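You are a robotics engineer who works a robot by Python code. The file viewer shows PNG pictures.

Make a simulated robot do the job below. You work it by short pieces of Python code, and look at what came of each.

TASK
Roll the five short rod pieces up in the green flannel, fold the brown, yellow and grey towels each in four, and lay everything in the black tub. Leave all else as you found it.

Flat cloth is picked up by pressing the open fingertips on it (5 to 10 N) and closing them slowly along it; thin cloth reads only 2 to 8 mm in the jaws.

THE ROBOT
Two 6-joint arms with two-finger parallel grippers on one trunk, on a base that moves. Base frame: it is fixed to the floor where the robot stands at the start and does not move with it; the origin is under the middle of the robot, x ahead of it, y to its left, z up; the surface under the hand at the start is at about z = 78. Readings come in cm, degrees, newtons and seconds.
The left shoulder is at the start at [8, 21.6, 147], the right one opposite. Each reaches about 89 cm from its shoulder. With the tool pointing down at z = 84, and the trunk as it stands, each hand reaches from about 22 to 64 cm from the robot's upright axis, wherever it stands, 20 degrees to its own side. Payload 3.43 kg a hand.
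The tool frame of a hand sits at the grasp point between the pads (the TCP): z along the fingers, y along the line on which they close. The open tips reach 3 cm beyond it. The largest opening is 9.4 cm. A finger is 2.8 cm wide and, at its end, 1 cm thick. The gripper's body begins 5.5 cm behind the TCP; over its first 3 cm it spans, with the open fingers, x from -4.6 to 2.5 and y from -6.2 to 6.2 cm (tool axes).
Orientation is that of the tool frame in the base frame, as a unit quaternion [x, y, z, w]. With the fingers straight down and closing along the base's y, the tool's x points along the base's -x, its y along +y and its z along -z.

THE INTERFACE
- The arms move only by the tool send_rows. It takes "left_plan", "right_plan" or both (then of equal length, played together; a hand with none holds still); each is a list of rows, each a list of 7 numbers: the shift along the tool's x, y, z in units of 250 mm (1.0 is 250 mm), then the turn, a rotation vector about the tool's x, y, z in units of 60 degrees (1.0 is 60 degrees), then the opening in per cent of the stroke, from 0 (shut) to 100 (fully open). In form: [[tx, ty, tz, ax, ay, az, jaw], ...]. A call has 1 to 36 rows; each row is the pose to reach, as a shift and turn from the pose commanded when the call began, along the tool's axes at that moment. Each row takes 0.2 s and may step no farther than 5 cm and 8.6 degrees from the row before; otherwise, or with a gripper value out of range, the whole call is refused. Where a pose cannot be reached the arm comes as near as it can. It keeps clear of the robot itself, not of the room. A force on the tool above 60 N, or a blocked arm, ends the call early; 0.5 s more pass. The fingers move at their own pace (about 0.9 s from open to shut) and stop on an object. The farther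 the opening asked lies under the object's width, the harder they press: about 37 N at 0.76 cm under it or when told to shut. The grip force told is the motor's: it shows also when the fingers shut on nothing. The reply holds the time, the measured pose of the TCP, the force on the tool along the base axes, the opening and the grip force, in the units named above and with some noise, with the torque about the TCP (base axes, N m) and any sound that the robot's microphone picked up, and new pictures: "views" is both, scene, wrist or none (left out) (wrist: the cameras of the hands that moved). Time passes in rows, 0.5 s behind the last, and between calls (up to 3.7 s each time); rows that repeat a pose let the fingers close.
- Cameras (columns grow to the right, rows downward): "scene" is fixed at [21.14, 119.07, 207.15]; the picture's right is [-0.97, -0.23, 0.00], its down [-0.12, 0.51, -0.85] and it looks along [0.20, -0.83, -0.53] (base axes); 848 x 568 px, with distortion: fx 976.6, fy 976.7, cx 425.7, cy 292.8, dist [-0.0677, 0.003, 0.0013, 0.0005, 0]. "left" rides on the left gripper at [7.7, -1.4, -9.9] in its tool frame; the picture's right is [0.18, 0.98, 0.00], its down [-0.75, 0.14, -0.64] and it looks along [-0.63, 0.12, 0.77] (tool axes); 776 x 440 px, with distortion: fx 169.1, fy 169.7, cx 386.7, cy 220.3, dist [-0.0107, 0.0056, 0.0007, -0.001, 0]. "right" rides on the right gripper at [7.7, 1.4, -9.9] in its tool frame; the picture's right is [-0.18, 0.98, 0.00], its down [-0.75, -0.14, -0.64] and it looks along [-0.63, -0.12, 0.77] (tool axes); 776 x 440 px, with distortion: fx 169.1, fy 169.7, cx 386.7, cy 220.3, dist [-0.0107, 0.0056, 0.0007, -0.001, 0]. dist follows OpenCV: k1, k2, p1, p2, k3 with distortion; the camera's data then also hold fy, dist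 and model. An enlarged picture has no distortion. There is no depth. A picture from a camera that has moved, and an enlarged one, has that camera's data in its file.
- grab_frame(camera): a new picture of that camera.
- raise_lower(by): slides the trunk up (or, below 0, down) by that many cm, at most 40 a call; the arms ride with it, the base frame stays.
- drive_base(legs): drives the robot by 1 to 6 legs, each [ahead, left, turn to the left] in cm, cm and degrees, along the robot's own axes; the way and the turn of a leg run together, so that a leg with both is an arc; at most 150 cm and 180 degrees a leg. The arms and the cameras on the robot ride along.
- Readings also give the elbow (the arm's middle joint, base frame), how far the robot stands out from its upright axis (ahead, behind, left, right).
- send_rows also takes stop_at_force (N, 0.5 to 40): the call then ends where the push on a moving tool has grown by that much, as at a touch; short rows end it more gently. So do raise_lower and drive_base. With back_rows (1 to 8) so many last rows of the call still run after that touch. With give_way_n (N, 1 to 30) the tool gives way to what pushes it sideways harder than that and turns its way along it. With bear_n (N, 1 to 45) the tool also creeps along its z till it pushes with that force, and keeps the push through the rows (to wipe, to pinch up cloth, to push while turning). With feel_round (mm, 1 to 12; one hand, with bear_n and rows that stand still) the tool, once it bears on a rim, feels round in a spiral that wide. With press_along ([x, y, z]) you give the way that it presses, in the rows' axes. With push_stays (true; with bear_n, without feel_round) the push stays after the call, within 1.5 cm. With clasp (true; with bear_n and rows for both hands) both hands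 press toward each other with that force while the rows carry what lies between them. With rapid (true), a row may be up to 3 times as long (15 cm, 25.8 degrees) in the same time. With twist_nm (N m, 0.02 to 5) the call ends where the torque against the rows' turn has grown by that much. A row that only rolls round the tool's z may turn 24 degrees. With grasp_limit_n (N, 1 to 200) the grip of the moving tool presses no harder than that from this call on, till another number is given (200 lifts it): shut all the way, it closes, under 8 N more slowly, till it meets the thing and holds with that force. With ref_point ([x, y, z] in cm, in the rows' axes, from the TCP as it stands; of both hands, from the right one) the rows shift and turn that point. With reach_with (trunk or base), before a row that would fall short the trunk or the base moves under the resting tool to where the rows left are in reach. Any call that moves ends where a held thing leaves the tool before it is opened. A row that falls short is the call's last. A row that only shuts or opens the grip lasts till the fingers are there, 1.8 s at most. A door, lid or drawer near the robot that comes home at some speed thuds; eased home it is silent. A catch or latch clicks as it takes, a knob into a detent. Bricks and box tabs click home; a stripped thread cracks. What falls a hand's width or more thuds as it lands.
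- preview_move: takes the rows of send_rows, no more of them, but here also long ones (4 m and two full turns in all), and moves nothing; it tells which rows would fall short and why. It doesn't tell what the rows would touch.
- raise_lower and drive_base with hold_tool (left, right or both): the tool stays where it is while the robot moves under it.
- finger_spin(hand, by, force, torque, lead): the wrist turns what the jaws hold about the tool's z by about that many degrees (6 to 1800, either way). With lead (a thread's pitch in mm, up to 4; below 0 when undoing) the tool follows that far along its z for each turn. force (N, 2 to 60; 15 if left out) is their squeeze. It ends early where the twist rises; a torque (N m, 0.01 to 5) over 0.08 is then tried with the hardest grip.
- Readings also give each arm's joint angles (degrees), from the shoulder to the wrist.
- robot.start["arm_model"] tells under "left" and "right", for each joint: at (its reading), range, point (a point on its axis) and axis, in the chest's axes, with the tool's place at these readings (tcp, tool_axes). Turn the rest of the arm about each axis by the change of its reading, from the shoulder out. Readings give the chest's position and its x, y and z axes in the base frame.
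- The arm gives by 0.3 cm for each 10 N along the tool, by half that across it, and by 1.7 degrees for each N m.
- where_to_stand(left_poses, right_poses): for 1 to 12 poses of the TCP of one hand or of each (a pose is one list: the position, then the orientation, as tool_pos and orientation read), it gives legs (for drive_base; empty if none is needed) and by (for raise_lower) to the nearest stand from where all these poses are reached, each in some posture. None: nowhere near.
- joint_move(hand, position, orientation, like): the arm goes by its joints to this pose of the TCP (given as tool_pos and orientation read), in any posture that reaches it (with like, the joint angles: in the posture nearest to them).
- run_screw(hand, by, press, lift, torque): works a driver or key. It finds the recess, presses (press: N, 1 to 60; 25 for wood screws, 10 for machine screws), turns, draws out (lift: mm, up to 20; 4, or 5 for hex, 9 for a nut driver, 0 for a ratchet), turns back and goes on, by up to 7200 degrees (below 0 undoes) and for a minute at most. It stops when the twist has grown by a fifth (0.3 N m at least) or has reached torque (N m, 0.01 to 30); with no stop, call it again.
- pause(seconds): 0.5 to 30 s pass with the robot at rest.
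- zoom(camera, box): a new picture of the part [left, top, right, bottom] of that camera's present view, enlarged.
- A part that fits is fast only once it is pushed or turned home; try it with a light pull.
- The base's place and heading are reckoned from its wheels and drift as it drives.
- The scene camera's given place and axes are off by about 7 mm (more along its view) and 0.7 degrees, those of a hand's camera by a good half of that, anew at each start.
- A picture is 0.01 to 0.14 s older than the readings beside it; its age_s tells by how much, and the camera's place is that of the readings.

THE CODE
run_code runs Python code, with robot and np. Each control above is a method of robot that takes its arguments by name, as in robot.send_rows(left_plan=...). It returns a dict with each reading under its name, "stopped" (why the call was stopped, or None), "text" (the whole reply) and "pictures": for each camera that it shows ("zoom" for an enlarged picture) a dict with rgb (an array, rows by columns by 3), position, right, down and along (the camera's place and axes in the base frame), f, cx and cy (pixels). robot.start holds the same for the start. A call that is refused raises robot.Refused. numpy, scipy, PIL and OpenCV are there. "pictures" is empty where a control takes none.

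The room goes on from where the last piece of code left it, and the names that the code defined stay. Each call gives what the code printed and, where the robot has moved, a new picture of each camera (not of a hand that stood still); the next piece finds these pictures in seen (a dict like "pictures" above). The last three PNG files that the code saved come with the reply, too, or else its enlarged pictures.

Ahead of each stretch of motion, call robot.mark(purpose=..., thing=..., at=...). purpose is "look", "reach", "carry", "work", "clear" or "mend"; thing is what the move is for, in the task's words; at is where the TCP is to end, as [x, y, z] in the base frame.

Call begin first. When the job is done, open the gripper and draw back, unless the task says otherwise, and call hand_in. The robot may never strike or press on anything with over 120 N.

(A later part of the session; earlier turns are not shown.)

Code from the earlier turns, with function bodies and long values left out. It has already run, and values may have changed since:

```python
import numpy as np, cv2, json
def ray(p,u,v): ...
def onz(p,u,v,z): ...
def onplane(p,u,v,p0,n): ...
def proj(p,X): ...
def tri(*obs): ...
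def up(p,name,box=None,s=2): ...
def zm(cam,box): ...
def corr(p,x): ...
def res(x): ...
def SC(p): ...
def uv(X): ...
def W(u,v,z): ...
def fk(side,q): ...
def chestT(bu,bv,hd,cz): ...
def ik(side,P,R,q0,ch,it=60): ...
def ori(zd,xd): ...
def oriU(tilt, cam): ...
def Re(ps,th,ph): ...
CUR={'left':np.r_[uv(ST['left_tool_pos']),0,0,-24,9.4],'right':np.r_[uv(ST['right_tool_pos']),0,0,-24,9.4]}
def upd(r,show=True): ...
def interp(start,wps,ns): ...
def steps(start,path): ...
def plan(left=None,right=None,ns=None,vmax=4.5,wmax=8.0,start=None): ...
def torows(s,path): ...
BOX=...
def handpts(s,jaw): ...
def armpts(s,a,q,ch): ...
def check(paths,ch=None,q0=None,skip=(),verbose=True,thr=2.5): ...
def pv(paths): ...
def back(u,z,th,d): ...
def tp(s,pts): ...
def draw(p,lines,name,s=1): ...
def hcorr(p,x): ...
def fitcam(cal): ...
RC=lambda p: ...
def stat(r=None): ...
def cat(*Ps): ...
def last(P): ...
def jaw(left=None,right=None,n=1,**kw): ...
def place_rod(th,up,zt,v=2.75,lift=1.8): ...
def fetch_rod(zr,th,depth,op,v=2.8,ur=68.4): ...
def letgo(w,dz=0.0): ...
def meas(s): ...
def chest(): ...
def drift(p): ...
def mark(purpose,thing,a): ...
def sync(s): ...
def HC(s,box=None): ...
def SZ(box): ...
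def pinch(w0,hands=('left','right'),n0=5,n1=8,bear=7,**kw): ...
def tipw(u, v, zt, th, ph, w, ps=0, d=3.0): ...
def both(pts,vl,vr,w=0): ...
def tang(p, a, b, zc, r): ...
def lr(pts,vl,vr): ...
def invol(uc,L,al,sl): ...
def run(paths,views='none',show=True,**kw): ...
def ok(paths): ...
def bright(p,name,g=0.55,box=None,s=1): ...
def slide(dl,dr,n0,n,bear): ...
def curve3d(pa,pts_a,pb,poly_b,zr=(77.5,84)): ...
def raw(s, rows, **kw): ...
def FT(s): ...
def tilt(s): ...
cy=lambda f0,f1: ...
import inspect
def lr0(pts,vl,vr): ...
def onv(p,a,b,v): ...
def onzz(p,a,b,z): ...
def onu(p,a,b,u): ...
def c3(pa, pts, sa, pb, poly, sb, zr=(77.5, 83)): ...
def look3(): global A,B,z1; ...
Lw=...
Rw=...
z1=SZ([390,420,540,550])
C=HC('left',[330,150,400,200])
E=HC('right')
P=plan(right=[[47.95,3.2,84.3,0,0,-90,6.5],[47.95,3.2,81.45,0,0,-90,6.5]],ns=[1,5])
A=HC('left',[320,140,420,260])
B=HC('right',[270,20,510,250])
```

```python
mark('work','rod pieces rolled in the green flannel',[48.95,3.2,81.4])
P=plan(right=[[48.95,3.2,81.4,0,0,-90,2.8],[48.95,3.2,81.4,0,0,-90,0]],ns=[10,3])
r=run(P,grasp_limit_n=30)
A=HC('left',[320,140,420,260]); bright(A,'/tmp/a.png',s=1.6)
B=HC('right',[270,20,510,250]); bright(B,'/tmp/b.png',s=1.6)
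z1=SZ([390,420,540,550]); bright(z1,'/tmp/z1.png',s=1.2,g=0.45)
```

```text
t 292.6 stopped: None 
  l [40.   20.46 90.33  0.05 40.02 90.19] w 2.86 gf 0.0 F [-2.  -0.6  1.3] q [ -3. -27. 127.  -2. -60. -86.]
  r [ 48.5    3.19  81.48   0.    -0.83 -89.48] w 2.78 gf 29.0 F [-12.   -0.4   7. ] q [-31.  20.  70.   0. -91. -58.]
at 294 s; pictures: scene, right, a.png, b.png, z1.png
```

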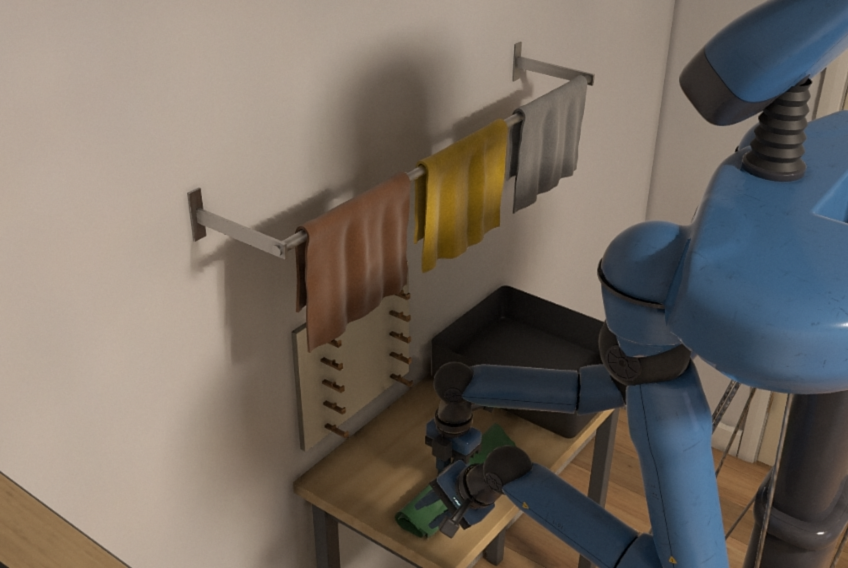

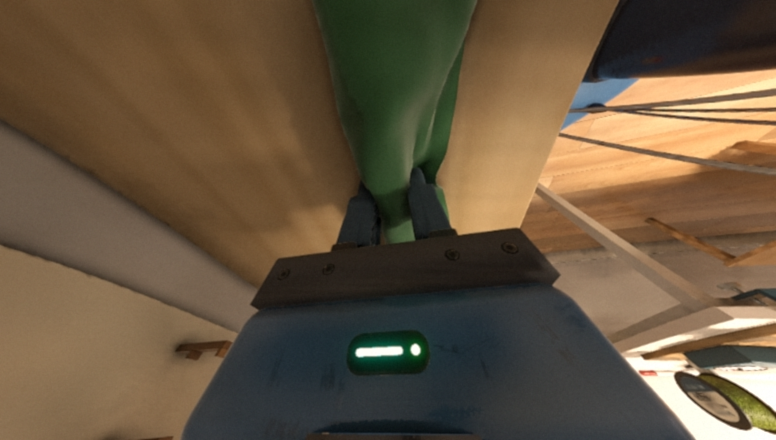

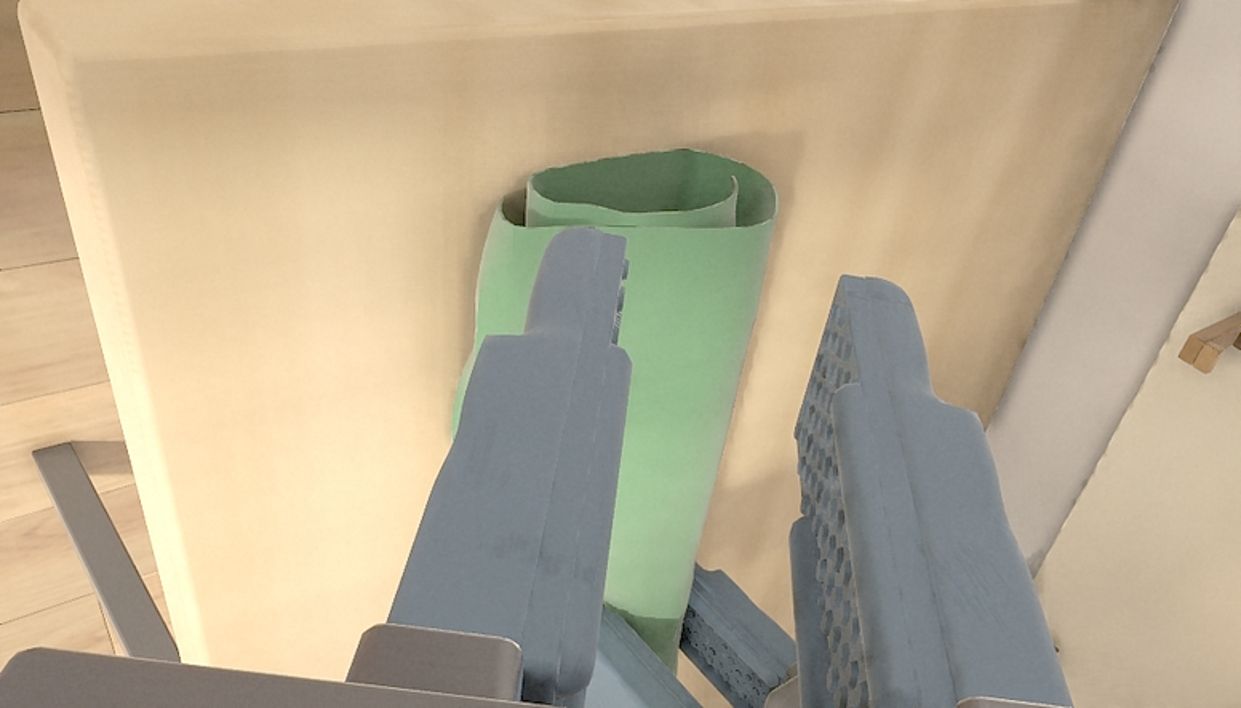

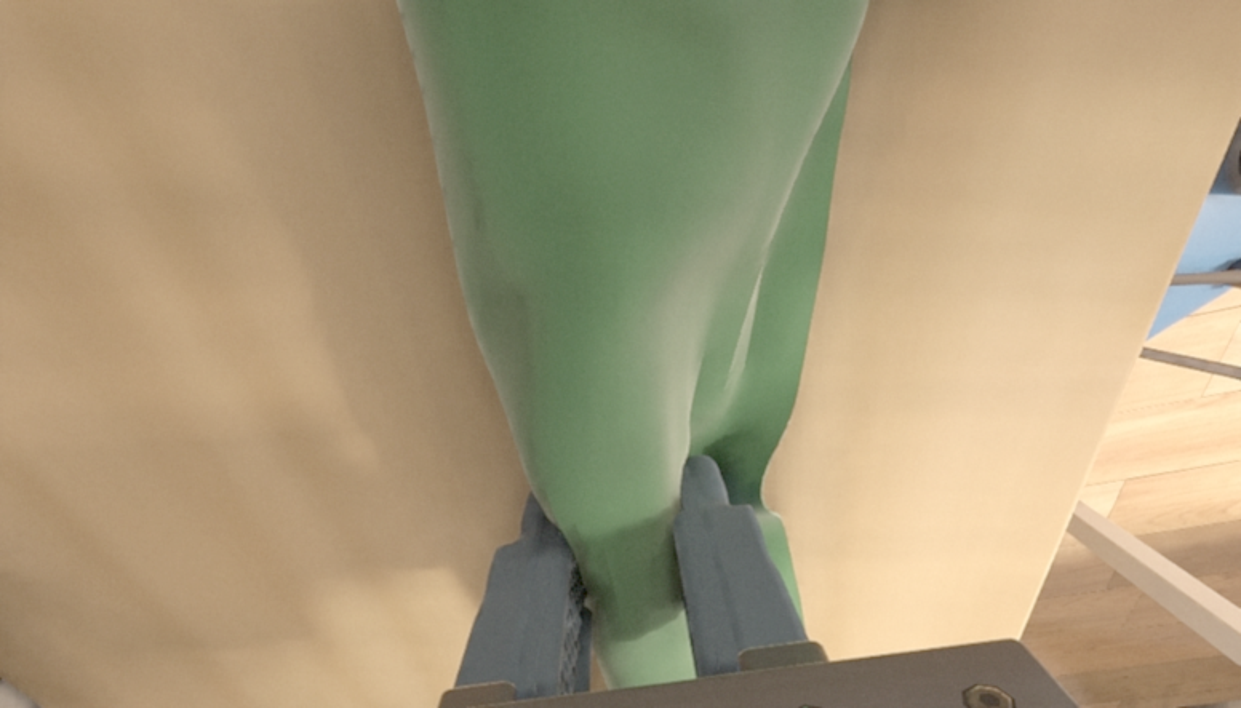

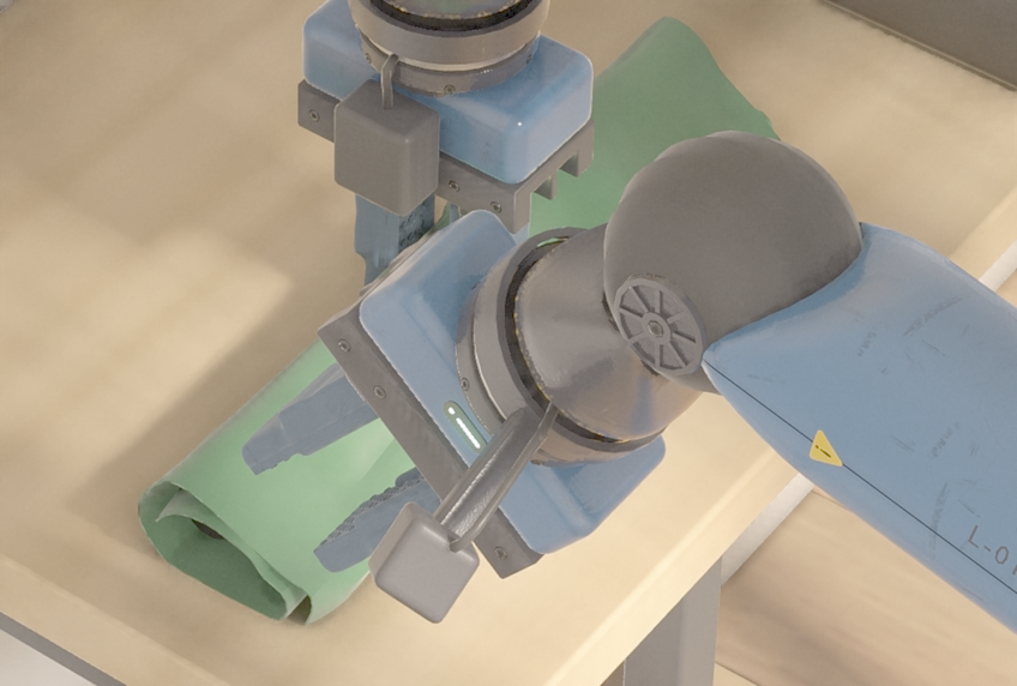

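```python
[sync(s) for s in ('left','right')] if sync.__code__.co_argcount else sync()
CUR['right'][6]=0
mark('carry','rod pieces rolled in the green flannel',[48.2,3.2,87])
P=plan(right=[[48.2,3.2,82.0,0,-0.8,-89.5,0],[48.2,3.2,83.5,0,0,-90,0],[48.2,3.2,87,0,0,-90,0]],ns=[2,3,4])
r=run(P)
A=HC('left',[320,140,440,260]); bright(A,'/tmp/a.png',s=1.6)
B=HC('right',[270,20,510,250]); bright(B,'/tmp/b.png',s=1.6)
z1=SZ([390,400,540,550]); bright(z1,'/tmp/z1.png',s=1.2,g=0.45)
```

```text
t 296.3 stopped: None 
  l [40.13 20.47 90.3   0.08 40.02 90.2 ] w 2.86 gf 0.0 F [-2.2 -0.2  1. ] q [ -3. -27. 127.  -2. -60. -86.]
  r [ 48.63   3.21  86.95  -0.02   0.51 -90.17] w 2.73 gf 27.1 F [ 0.5  1.  -1.8] q [ -32.   20.   81.   -0. -100.  -59.]
at 296 s; pictures: scene, right, a.png, b.png, z1.png
```

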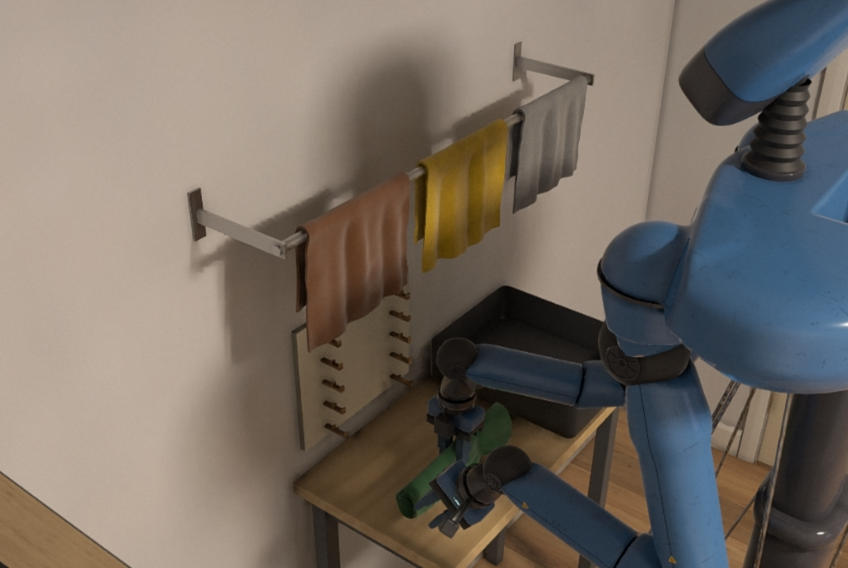

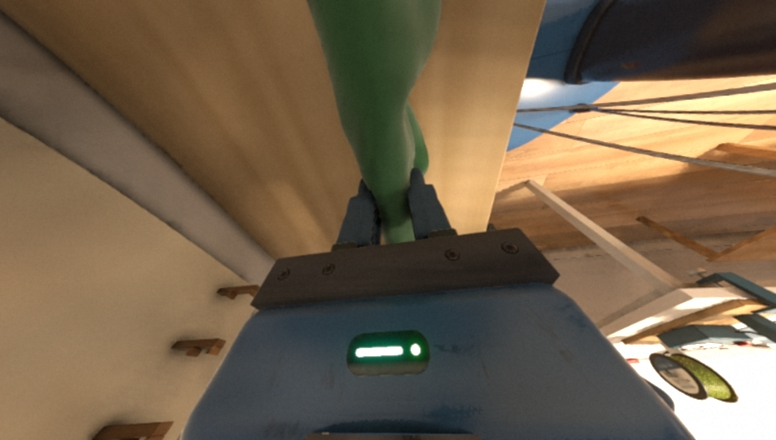

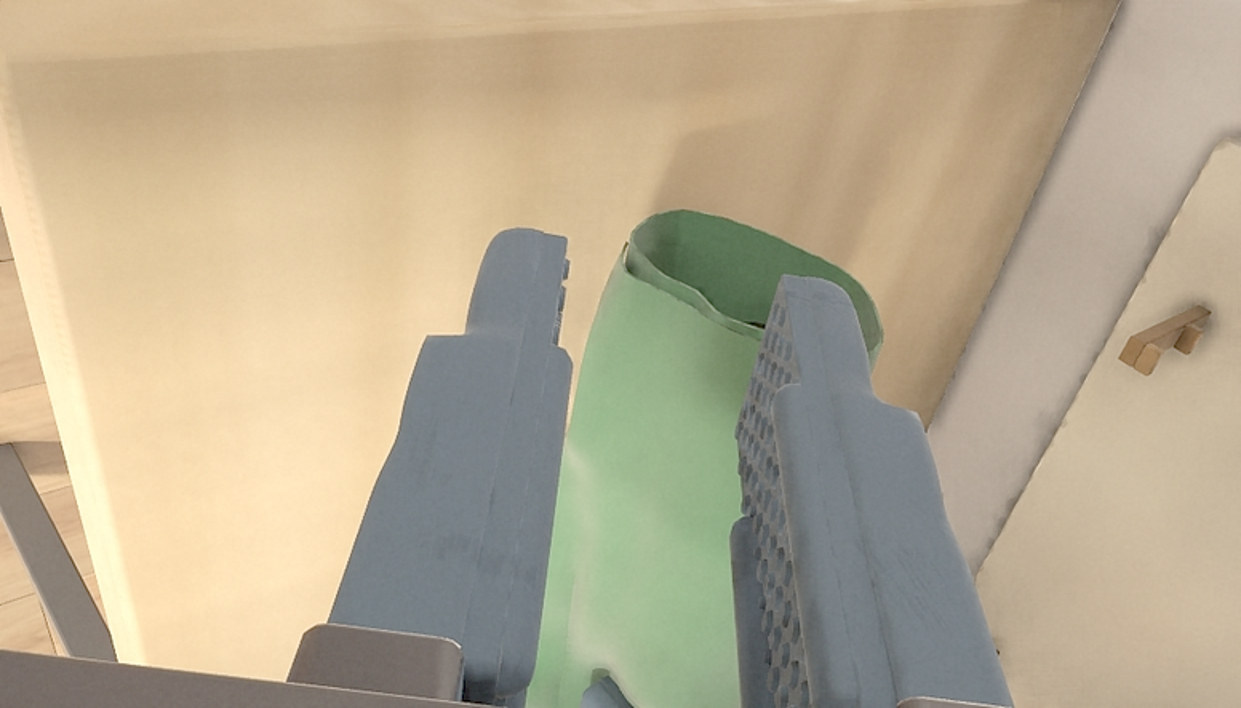

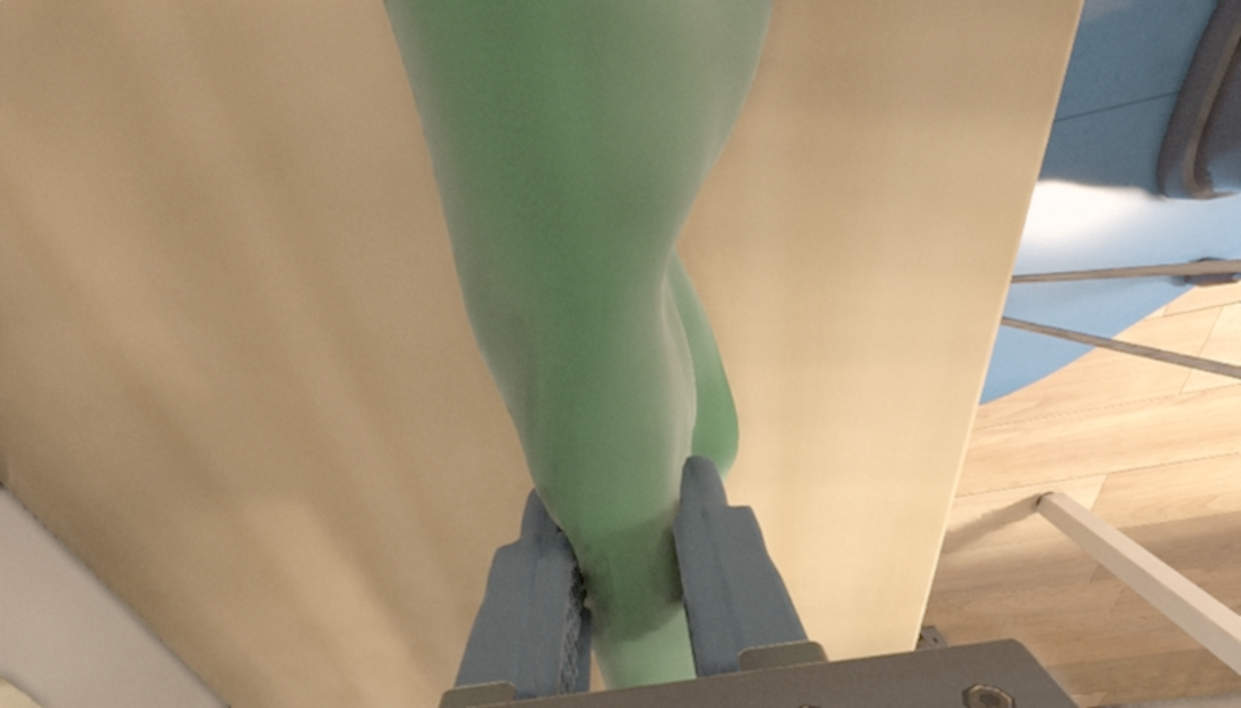

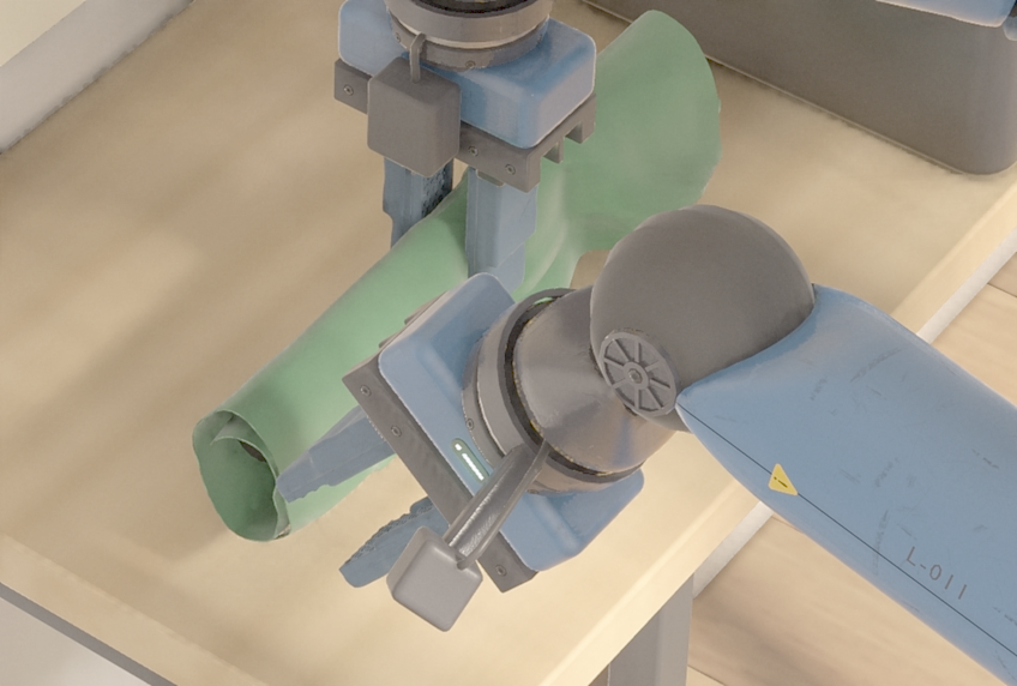

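```python
z1=SZ([392,482,437,527]); bright(z1,'/tmp/z1.png',s=1.2,g=0.4)
z2=SZ([465,395,530,460]); bright(z2,'/tmp/z2.png',s=1.2,g=0.4)
E=HC('left',[330,140,450,290]); bright(E,'/tmp/e.png',s=1.6)
print('B edges',[np.round(onzz(B,a/1.6,b/1.6,85),1) for a,b in [(388,2),(455,250),(770,2),(700,180),(670,260)]])
print([np.round(onzz(B,a/1.6,b/1.6,83),1) for a,b in [(680,260),(720,360),(737,440)]])
print('rt end',[np.round(onv(z2,a,b,-12),1) for a,b in [(300,100)]])
```

```text
B edges [array([50.9, -6.4, 85. ]), array([51.1, -3.3, 85. ]), array([45.4, -5.3, 85. ]), array([46.5, -3.5, 85. ]), array([47.2, -2.4, 85. ])]
[array([46.8, -2.2, 83. ]), array([46.,  0., 83.]), array([45.7,  2.1, 83. ])]
rt end [array([ 52.5, -12. ,  85.4])]
at 296 s; pictures: z1.png, z2.png, e.png
```

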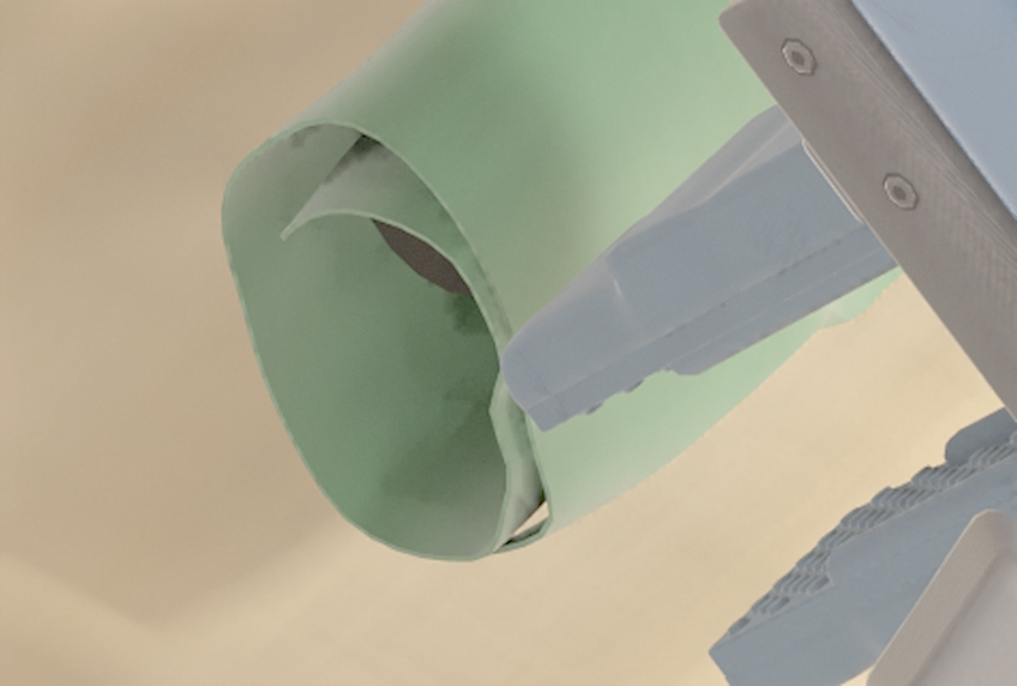

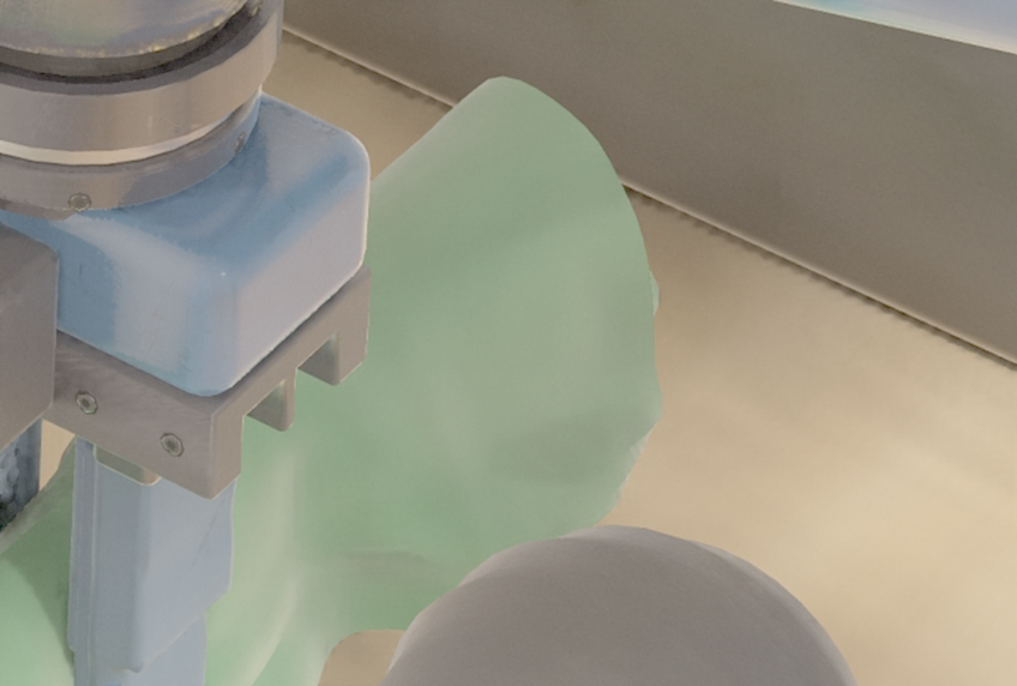

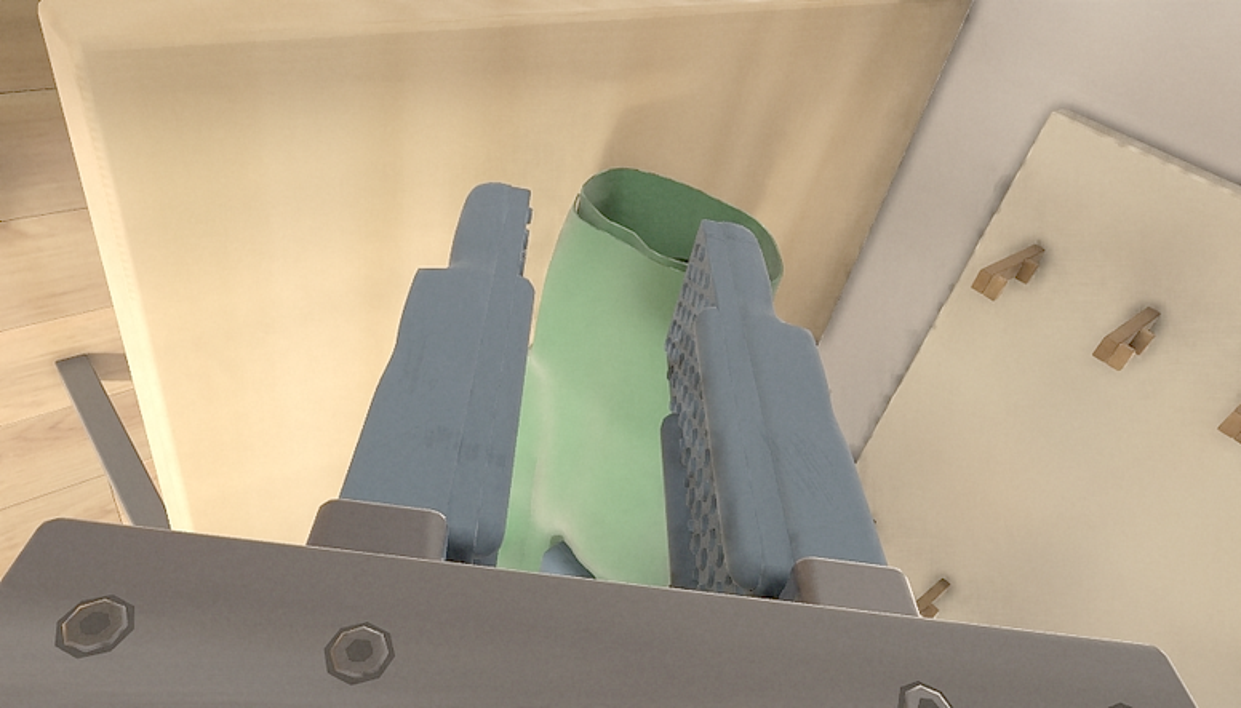

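```python
sp=[(283,237),(305,215),(345,210),(410,232),(465,275),(495,340),(490,410),(505,465),(497,552),(450,560),(390,548),(320,490),(270,385),(228,250),(226,190),(270,138),(330,122),(390,150),(450,230),(500,320),(540,450),(548,525),(500,550)]
Q=np.array([onv(z1,a/1.2,b/1.2,18.0) for a,b in sp])[:,[0,2]]
print(np.round(Q,1).tolist(), 'len',np.linalg.norm(np.diff(Q,axis=0),axis=1).sum())
print('handle',np.round(onv(z1,440/1.2,250/1.2,16.6),1))
for c in [Q.mean(0),np.array([48.8,85.0])]:
    a=np.unwrap(np.arctan2(Q[:,1]-c[1],Q[:,0]-c[0])); print(c,np.degrees(a[[0,-1]]),(a[-1]-a[0])/2/np.pi)
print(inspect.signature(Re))
for a in [(0,0,-90),(0,35,-90),(-90,35,-90),(-90,35,0),(-90,0,-90)]:
    print(a,np.round(Re(*a),2).T.tolist())
print(BOX)
T=SZ([420,275,630,445]); bright(T,'/tmp/t.png',g=0.4,s=1.5)
```

```text
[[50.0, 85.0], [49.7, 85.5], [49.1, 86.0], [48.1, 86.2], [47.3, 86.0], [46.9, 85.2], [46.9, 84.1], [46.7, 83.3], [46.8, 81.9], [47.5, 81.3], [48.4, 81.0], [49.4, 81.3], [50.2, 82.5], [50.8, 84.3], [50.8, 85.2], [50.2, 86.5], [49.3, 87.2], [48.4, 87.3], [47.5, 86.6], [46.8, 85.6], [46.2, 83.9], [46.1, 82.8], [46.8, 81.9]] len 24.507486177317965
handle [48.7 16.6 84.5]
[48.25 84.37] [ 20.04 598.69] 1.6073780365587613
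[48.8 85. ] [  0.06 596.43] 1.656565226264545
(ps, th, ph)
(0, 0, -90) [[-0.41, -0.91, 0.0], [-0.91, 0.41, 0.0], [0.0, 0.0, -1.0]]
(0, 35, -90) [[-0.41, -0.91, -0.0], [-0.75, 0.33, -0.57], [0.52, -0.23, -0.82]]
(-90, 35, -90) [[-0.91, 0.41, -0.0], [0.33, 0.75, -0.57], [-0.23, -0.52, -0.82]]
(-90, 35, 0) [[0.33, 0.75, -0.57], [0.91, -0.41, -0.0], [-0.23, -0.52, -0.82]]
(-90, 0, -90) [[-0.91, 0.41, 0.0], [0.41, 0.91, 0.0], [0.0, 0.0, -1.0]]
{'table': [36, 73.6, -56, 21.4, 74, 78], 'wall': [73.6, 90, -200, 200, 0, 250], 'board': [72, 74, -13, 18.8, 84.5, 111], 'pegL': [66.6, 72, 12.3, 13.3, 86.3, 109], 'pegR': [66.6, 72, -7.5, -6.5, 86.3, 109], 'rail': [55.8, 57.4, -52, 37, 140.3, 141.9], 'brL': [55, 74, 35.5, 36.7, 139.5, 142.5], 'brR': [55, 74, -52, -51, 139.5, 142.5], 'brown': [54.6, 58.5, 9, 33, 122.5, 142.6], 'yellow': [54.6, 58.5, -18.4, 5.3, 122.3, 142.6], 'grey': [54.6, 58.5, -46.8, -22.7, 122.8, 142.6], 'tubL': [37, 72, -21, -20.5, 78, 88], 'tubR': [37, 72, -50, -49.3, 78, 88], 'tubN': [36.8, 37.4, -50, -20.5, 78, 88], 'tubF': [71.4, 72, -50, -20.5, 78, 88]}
at 296 s; pictures: t.png
```

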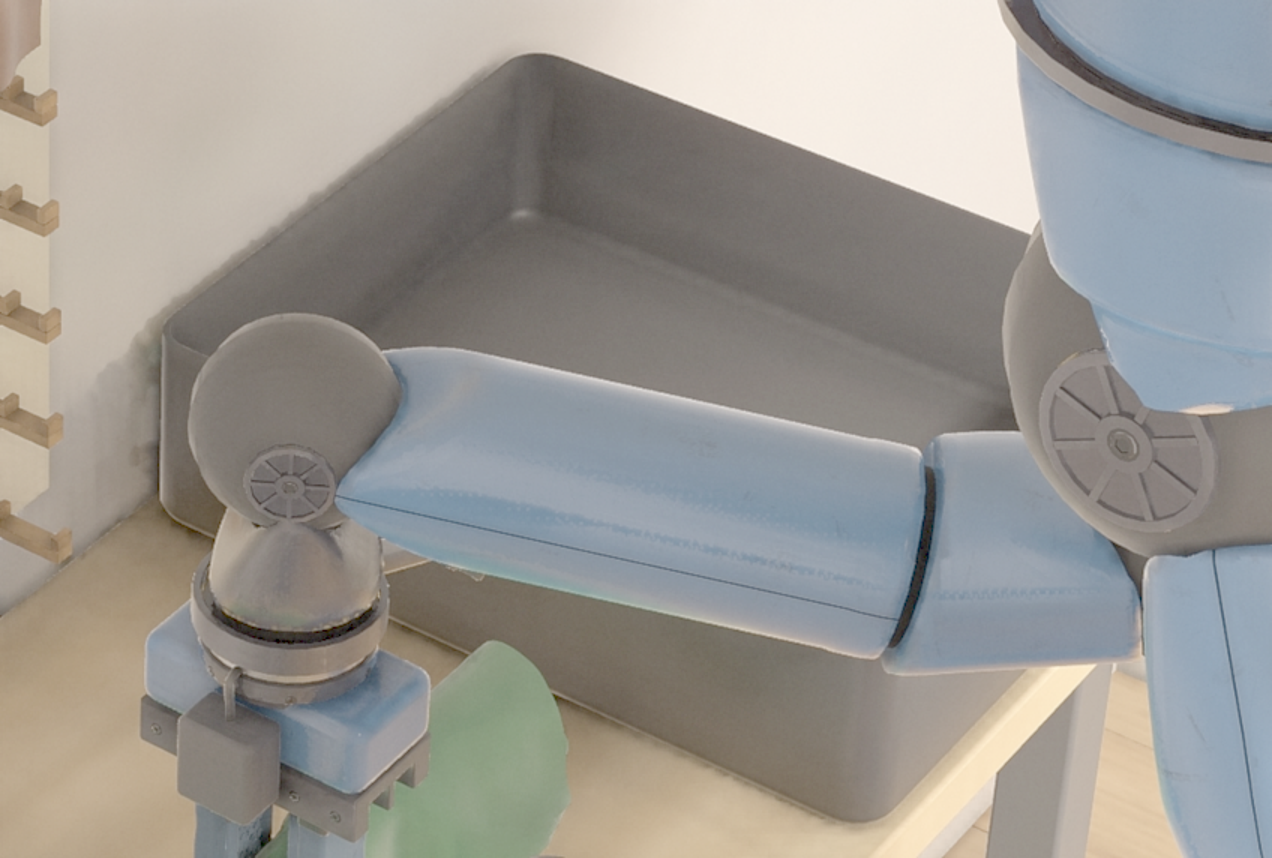

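```python
for nm,pp,z in [('farfloor',[(495,228),(440,272),(385,322)],78.6),('rightfloor',[(560,228),(800,320),(1000,400)],78.6),('rimfar',[(500,68),(340,190),(175,320)],88),('rimright',[(570,60),(800,145),(1025,235)],88),('leftbase',[(175,522),(400,625),(600,715),(820,815)],78.05),('nearbase',[(900,805),(1010,690)],78.05)]:
    print(nm,[np.round(onzz(T,a/1.5,b/1.5,z),1)[:2].tolist() for a,b in pp])
[sync(s) for s in ('left','right')] if sync.__code__.co_argcount else sync()
CUR['right'][6]=0
print(CUR['right'])
Rw=[tipw(48.5,1.5,91.5,22,-90,0,0),tipw(48.5,-14,94.0,38,-90,0,-35),tipw(51.5,-33,94.0,42,-90,0,-78),tipw(55.2,-43.5,92.5,42,-90,0,-90)]
P=plan(right=Rw,ns=[5,7,7,6]); check(P); print(ok(P))
```

```text
farfloor [[72.8, -48.3], [72.8, -43.6], [72.5, -38.6]]
rightfloor [[70.4, -50.2], [57.5, -50.5], [47.1, -50.6]]
rimfar [[72.6, -47.5], [72.5, -34.5], [72.2, -21.8]]
rimright [[70.4, -50.1], [58.2, -50.3], [46.7, -50.0]]
leftbase [[71.4, -21.1], [59.6, -21.2], [49.7, -21.3], [39.3, -21.4]]
nearbase [[37.1, -23.9], [37.1, -33.2]]
[ 48.63   3.21  86.95  -0.04   0.51 -90.19   0.  ]
right 25 rows; ik err 0.01 @ 24 qmin [ -36.   -2.   84.  -43. -102.  -59.] qmax [  7.  20. 118.  -1. -94. -16.] dq 7.0 {}
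 arm gap 10.7 @ 2
True
at 296 s; pictures: scene
```

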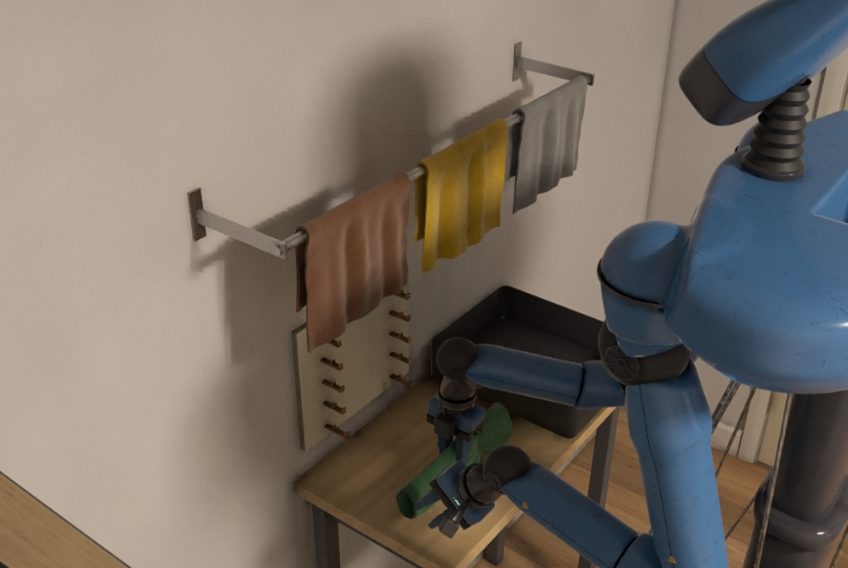

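```python
Rw=[tipw(48.5,1.5,92.3,22,-90,0,0),tipw(48.5,-14,94.6,38,-90,0,-35),tipw(51.5,-33,94.4,42,-90,0,-78),tipw(55.3,-43.5,92.5,42,-90,0,-90)]
print(np.round(Rw,1))
P=plan(right=Rw,ns=[6,7,7,6]); check(P)
mark('carry','rod pieces rolled in the green flannel',[55.3,-42,82.5])
r=run(P)
B=HC('right'); bright(B,'/tmp/b.png',s=1.6)
T=SZ([420,250,630,420]); bright(T,'/tmp/t.png',g=0.4,s=1.5)
```

```text
[[ 47.4   1.5  95.1   0.   22.  -90.    0. ]
 [ 47.  -12.9  97.  -35.   38.  -90.    0. ]
 [ 51.1 -31.   96.6 -78.   42.  -90.    0. ]
 [ 55.3 -41.5  94.7 -90.   42.  -90.    0. ]]
right 26 rows; ik err 0.01 @ 25 qmin [ -36.   -1.   83.  -43. -103.  -59.] qmax [  7.  20. 119.  -1. -95. -15.] dq 6.0 {}
 arm gap 10.8 @ 3
t 302.1 stopped: None 
  l [40.13 20.45 90.3   0.08 40.02 90.2 ] w 2.86 gf 0.1 F [-2.2  0.   1.1] q [ -3. -27. 127.  -2. -60. -86.]
  r [ 55.41 -41.46  94.7  -89.81  41.99 -90.32] w 2.73 gf 27.4 F [-0.1  1.5 -4.2] q [  7.  20.  84. -42. -96. -16.]
at 302 s; pictures: scene, right, b.png, t.png
```

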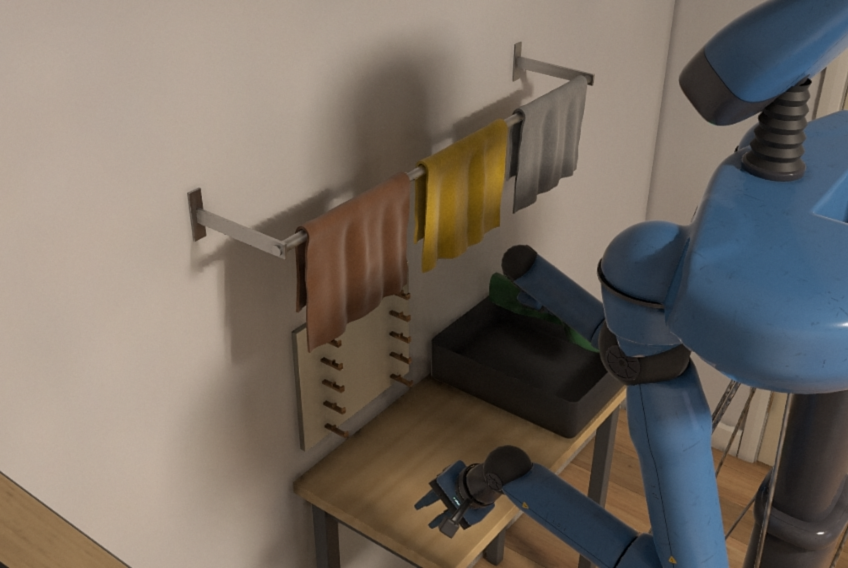

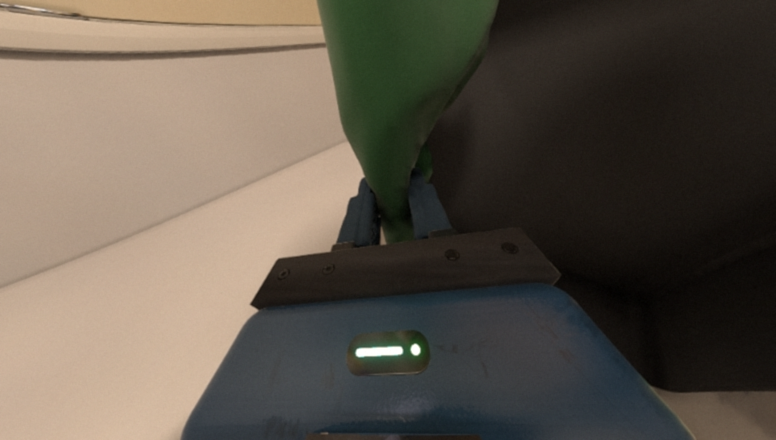

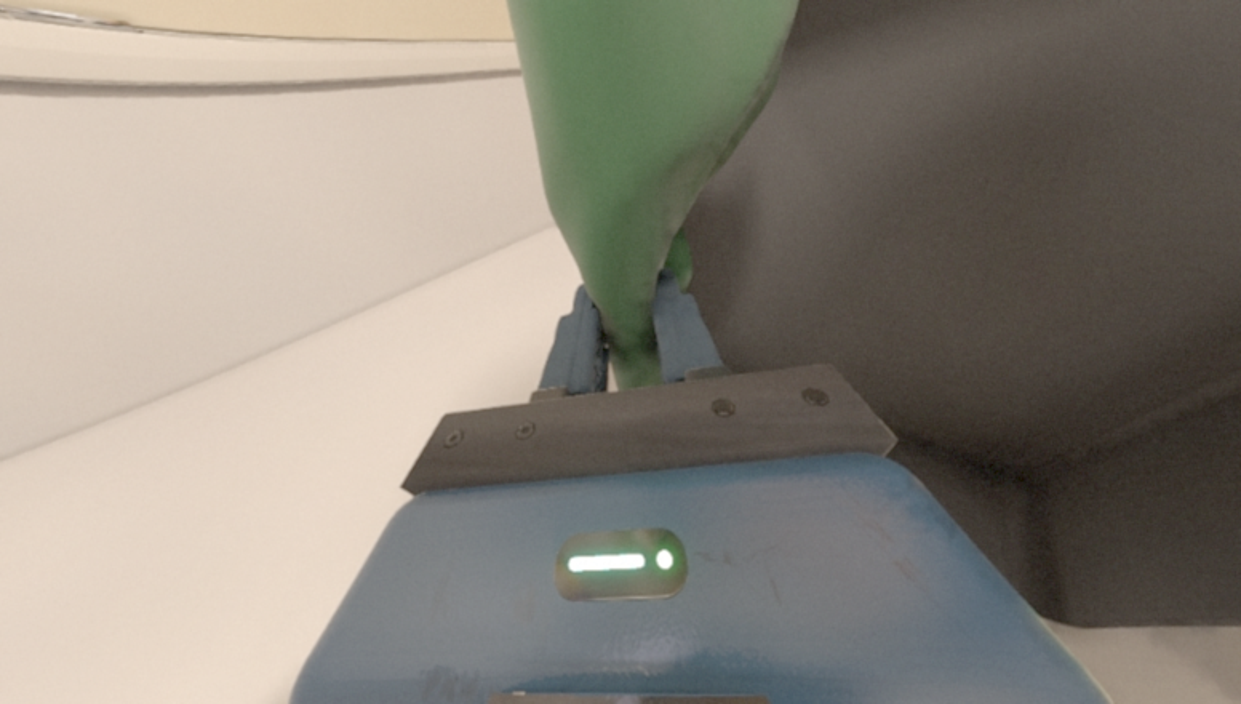

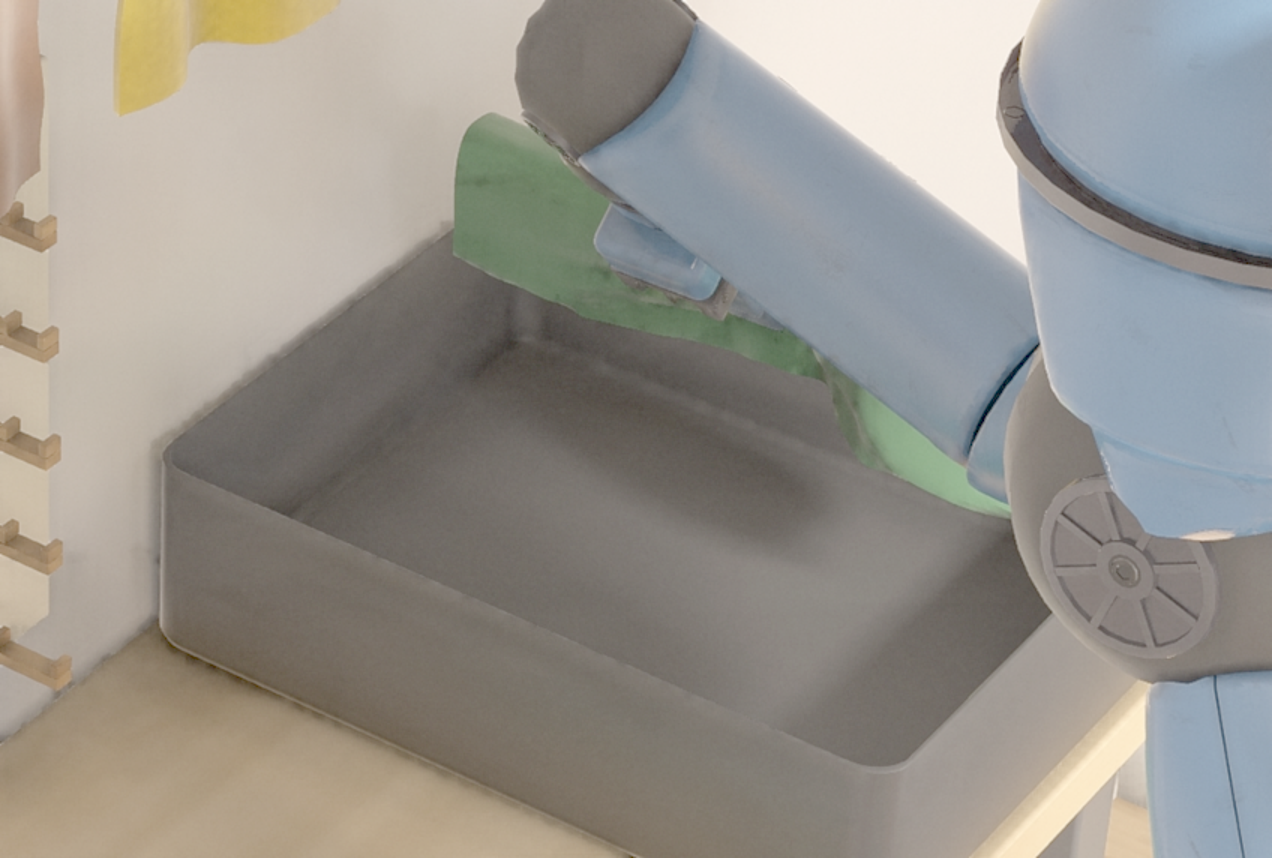

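```python
A=HC('left'); 
print([np.round(proj(A,W(u,-43.5,z)),0).tolist() for u,z in [(39,92),(55,92),(70,92),(39,86)]])
T=SZ([480,260,610,365]); bright(T,'/tmp/t.png',g=0.4,s=1.5)
B=HC('right',[300,0,520,250]); bright(B,'/tmp/b.png',s=1.6,g=0.45)
bright(A,'/tmp/a.png',s=1.6)
```

```text
[[[349.0, 383.0]], [[389.0, 344.0]], [[416.0, 318.0]], [[340.0, 363.0]]]
at 302 s; pictures: t.png, b.png, a.png
```

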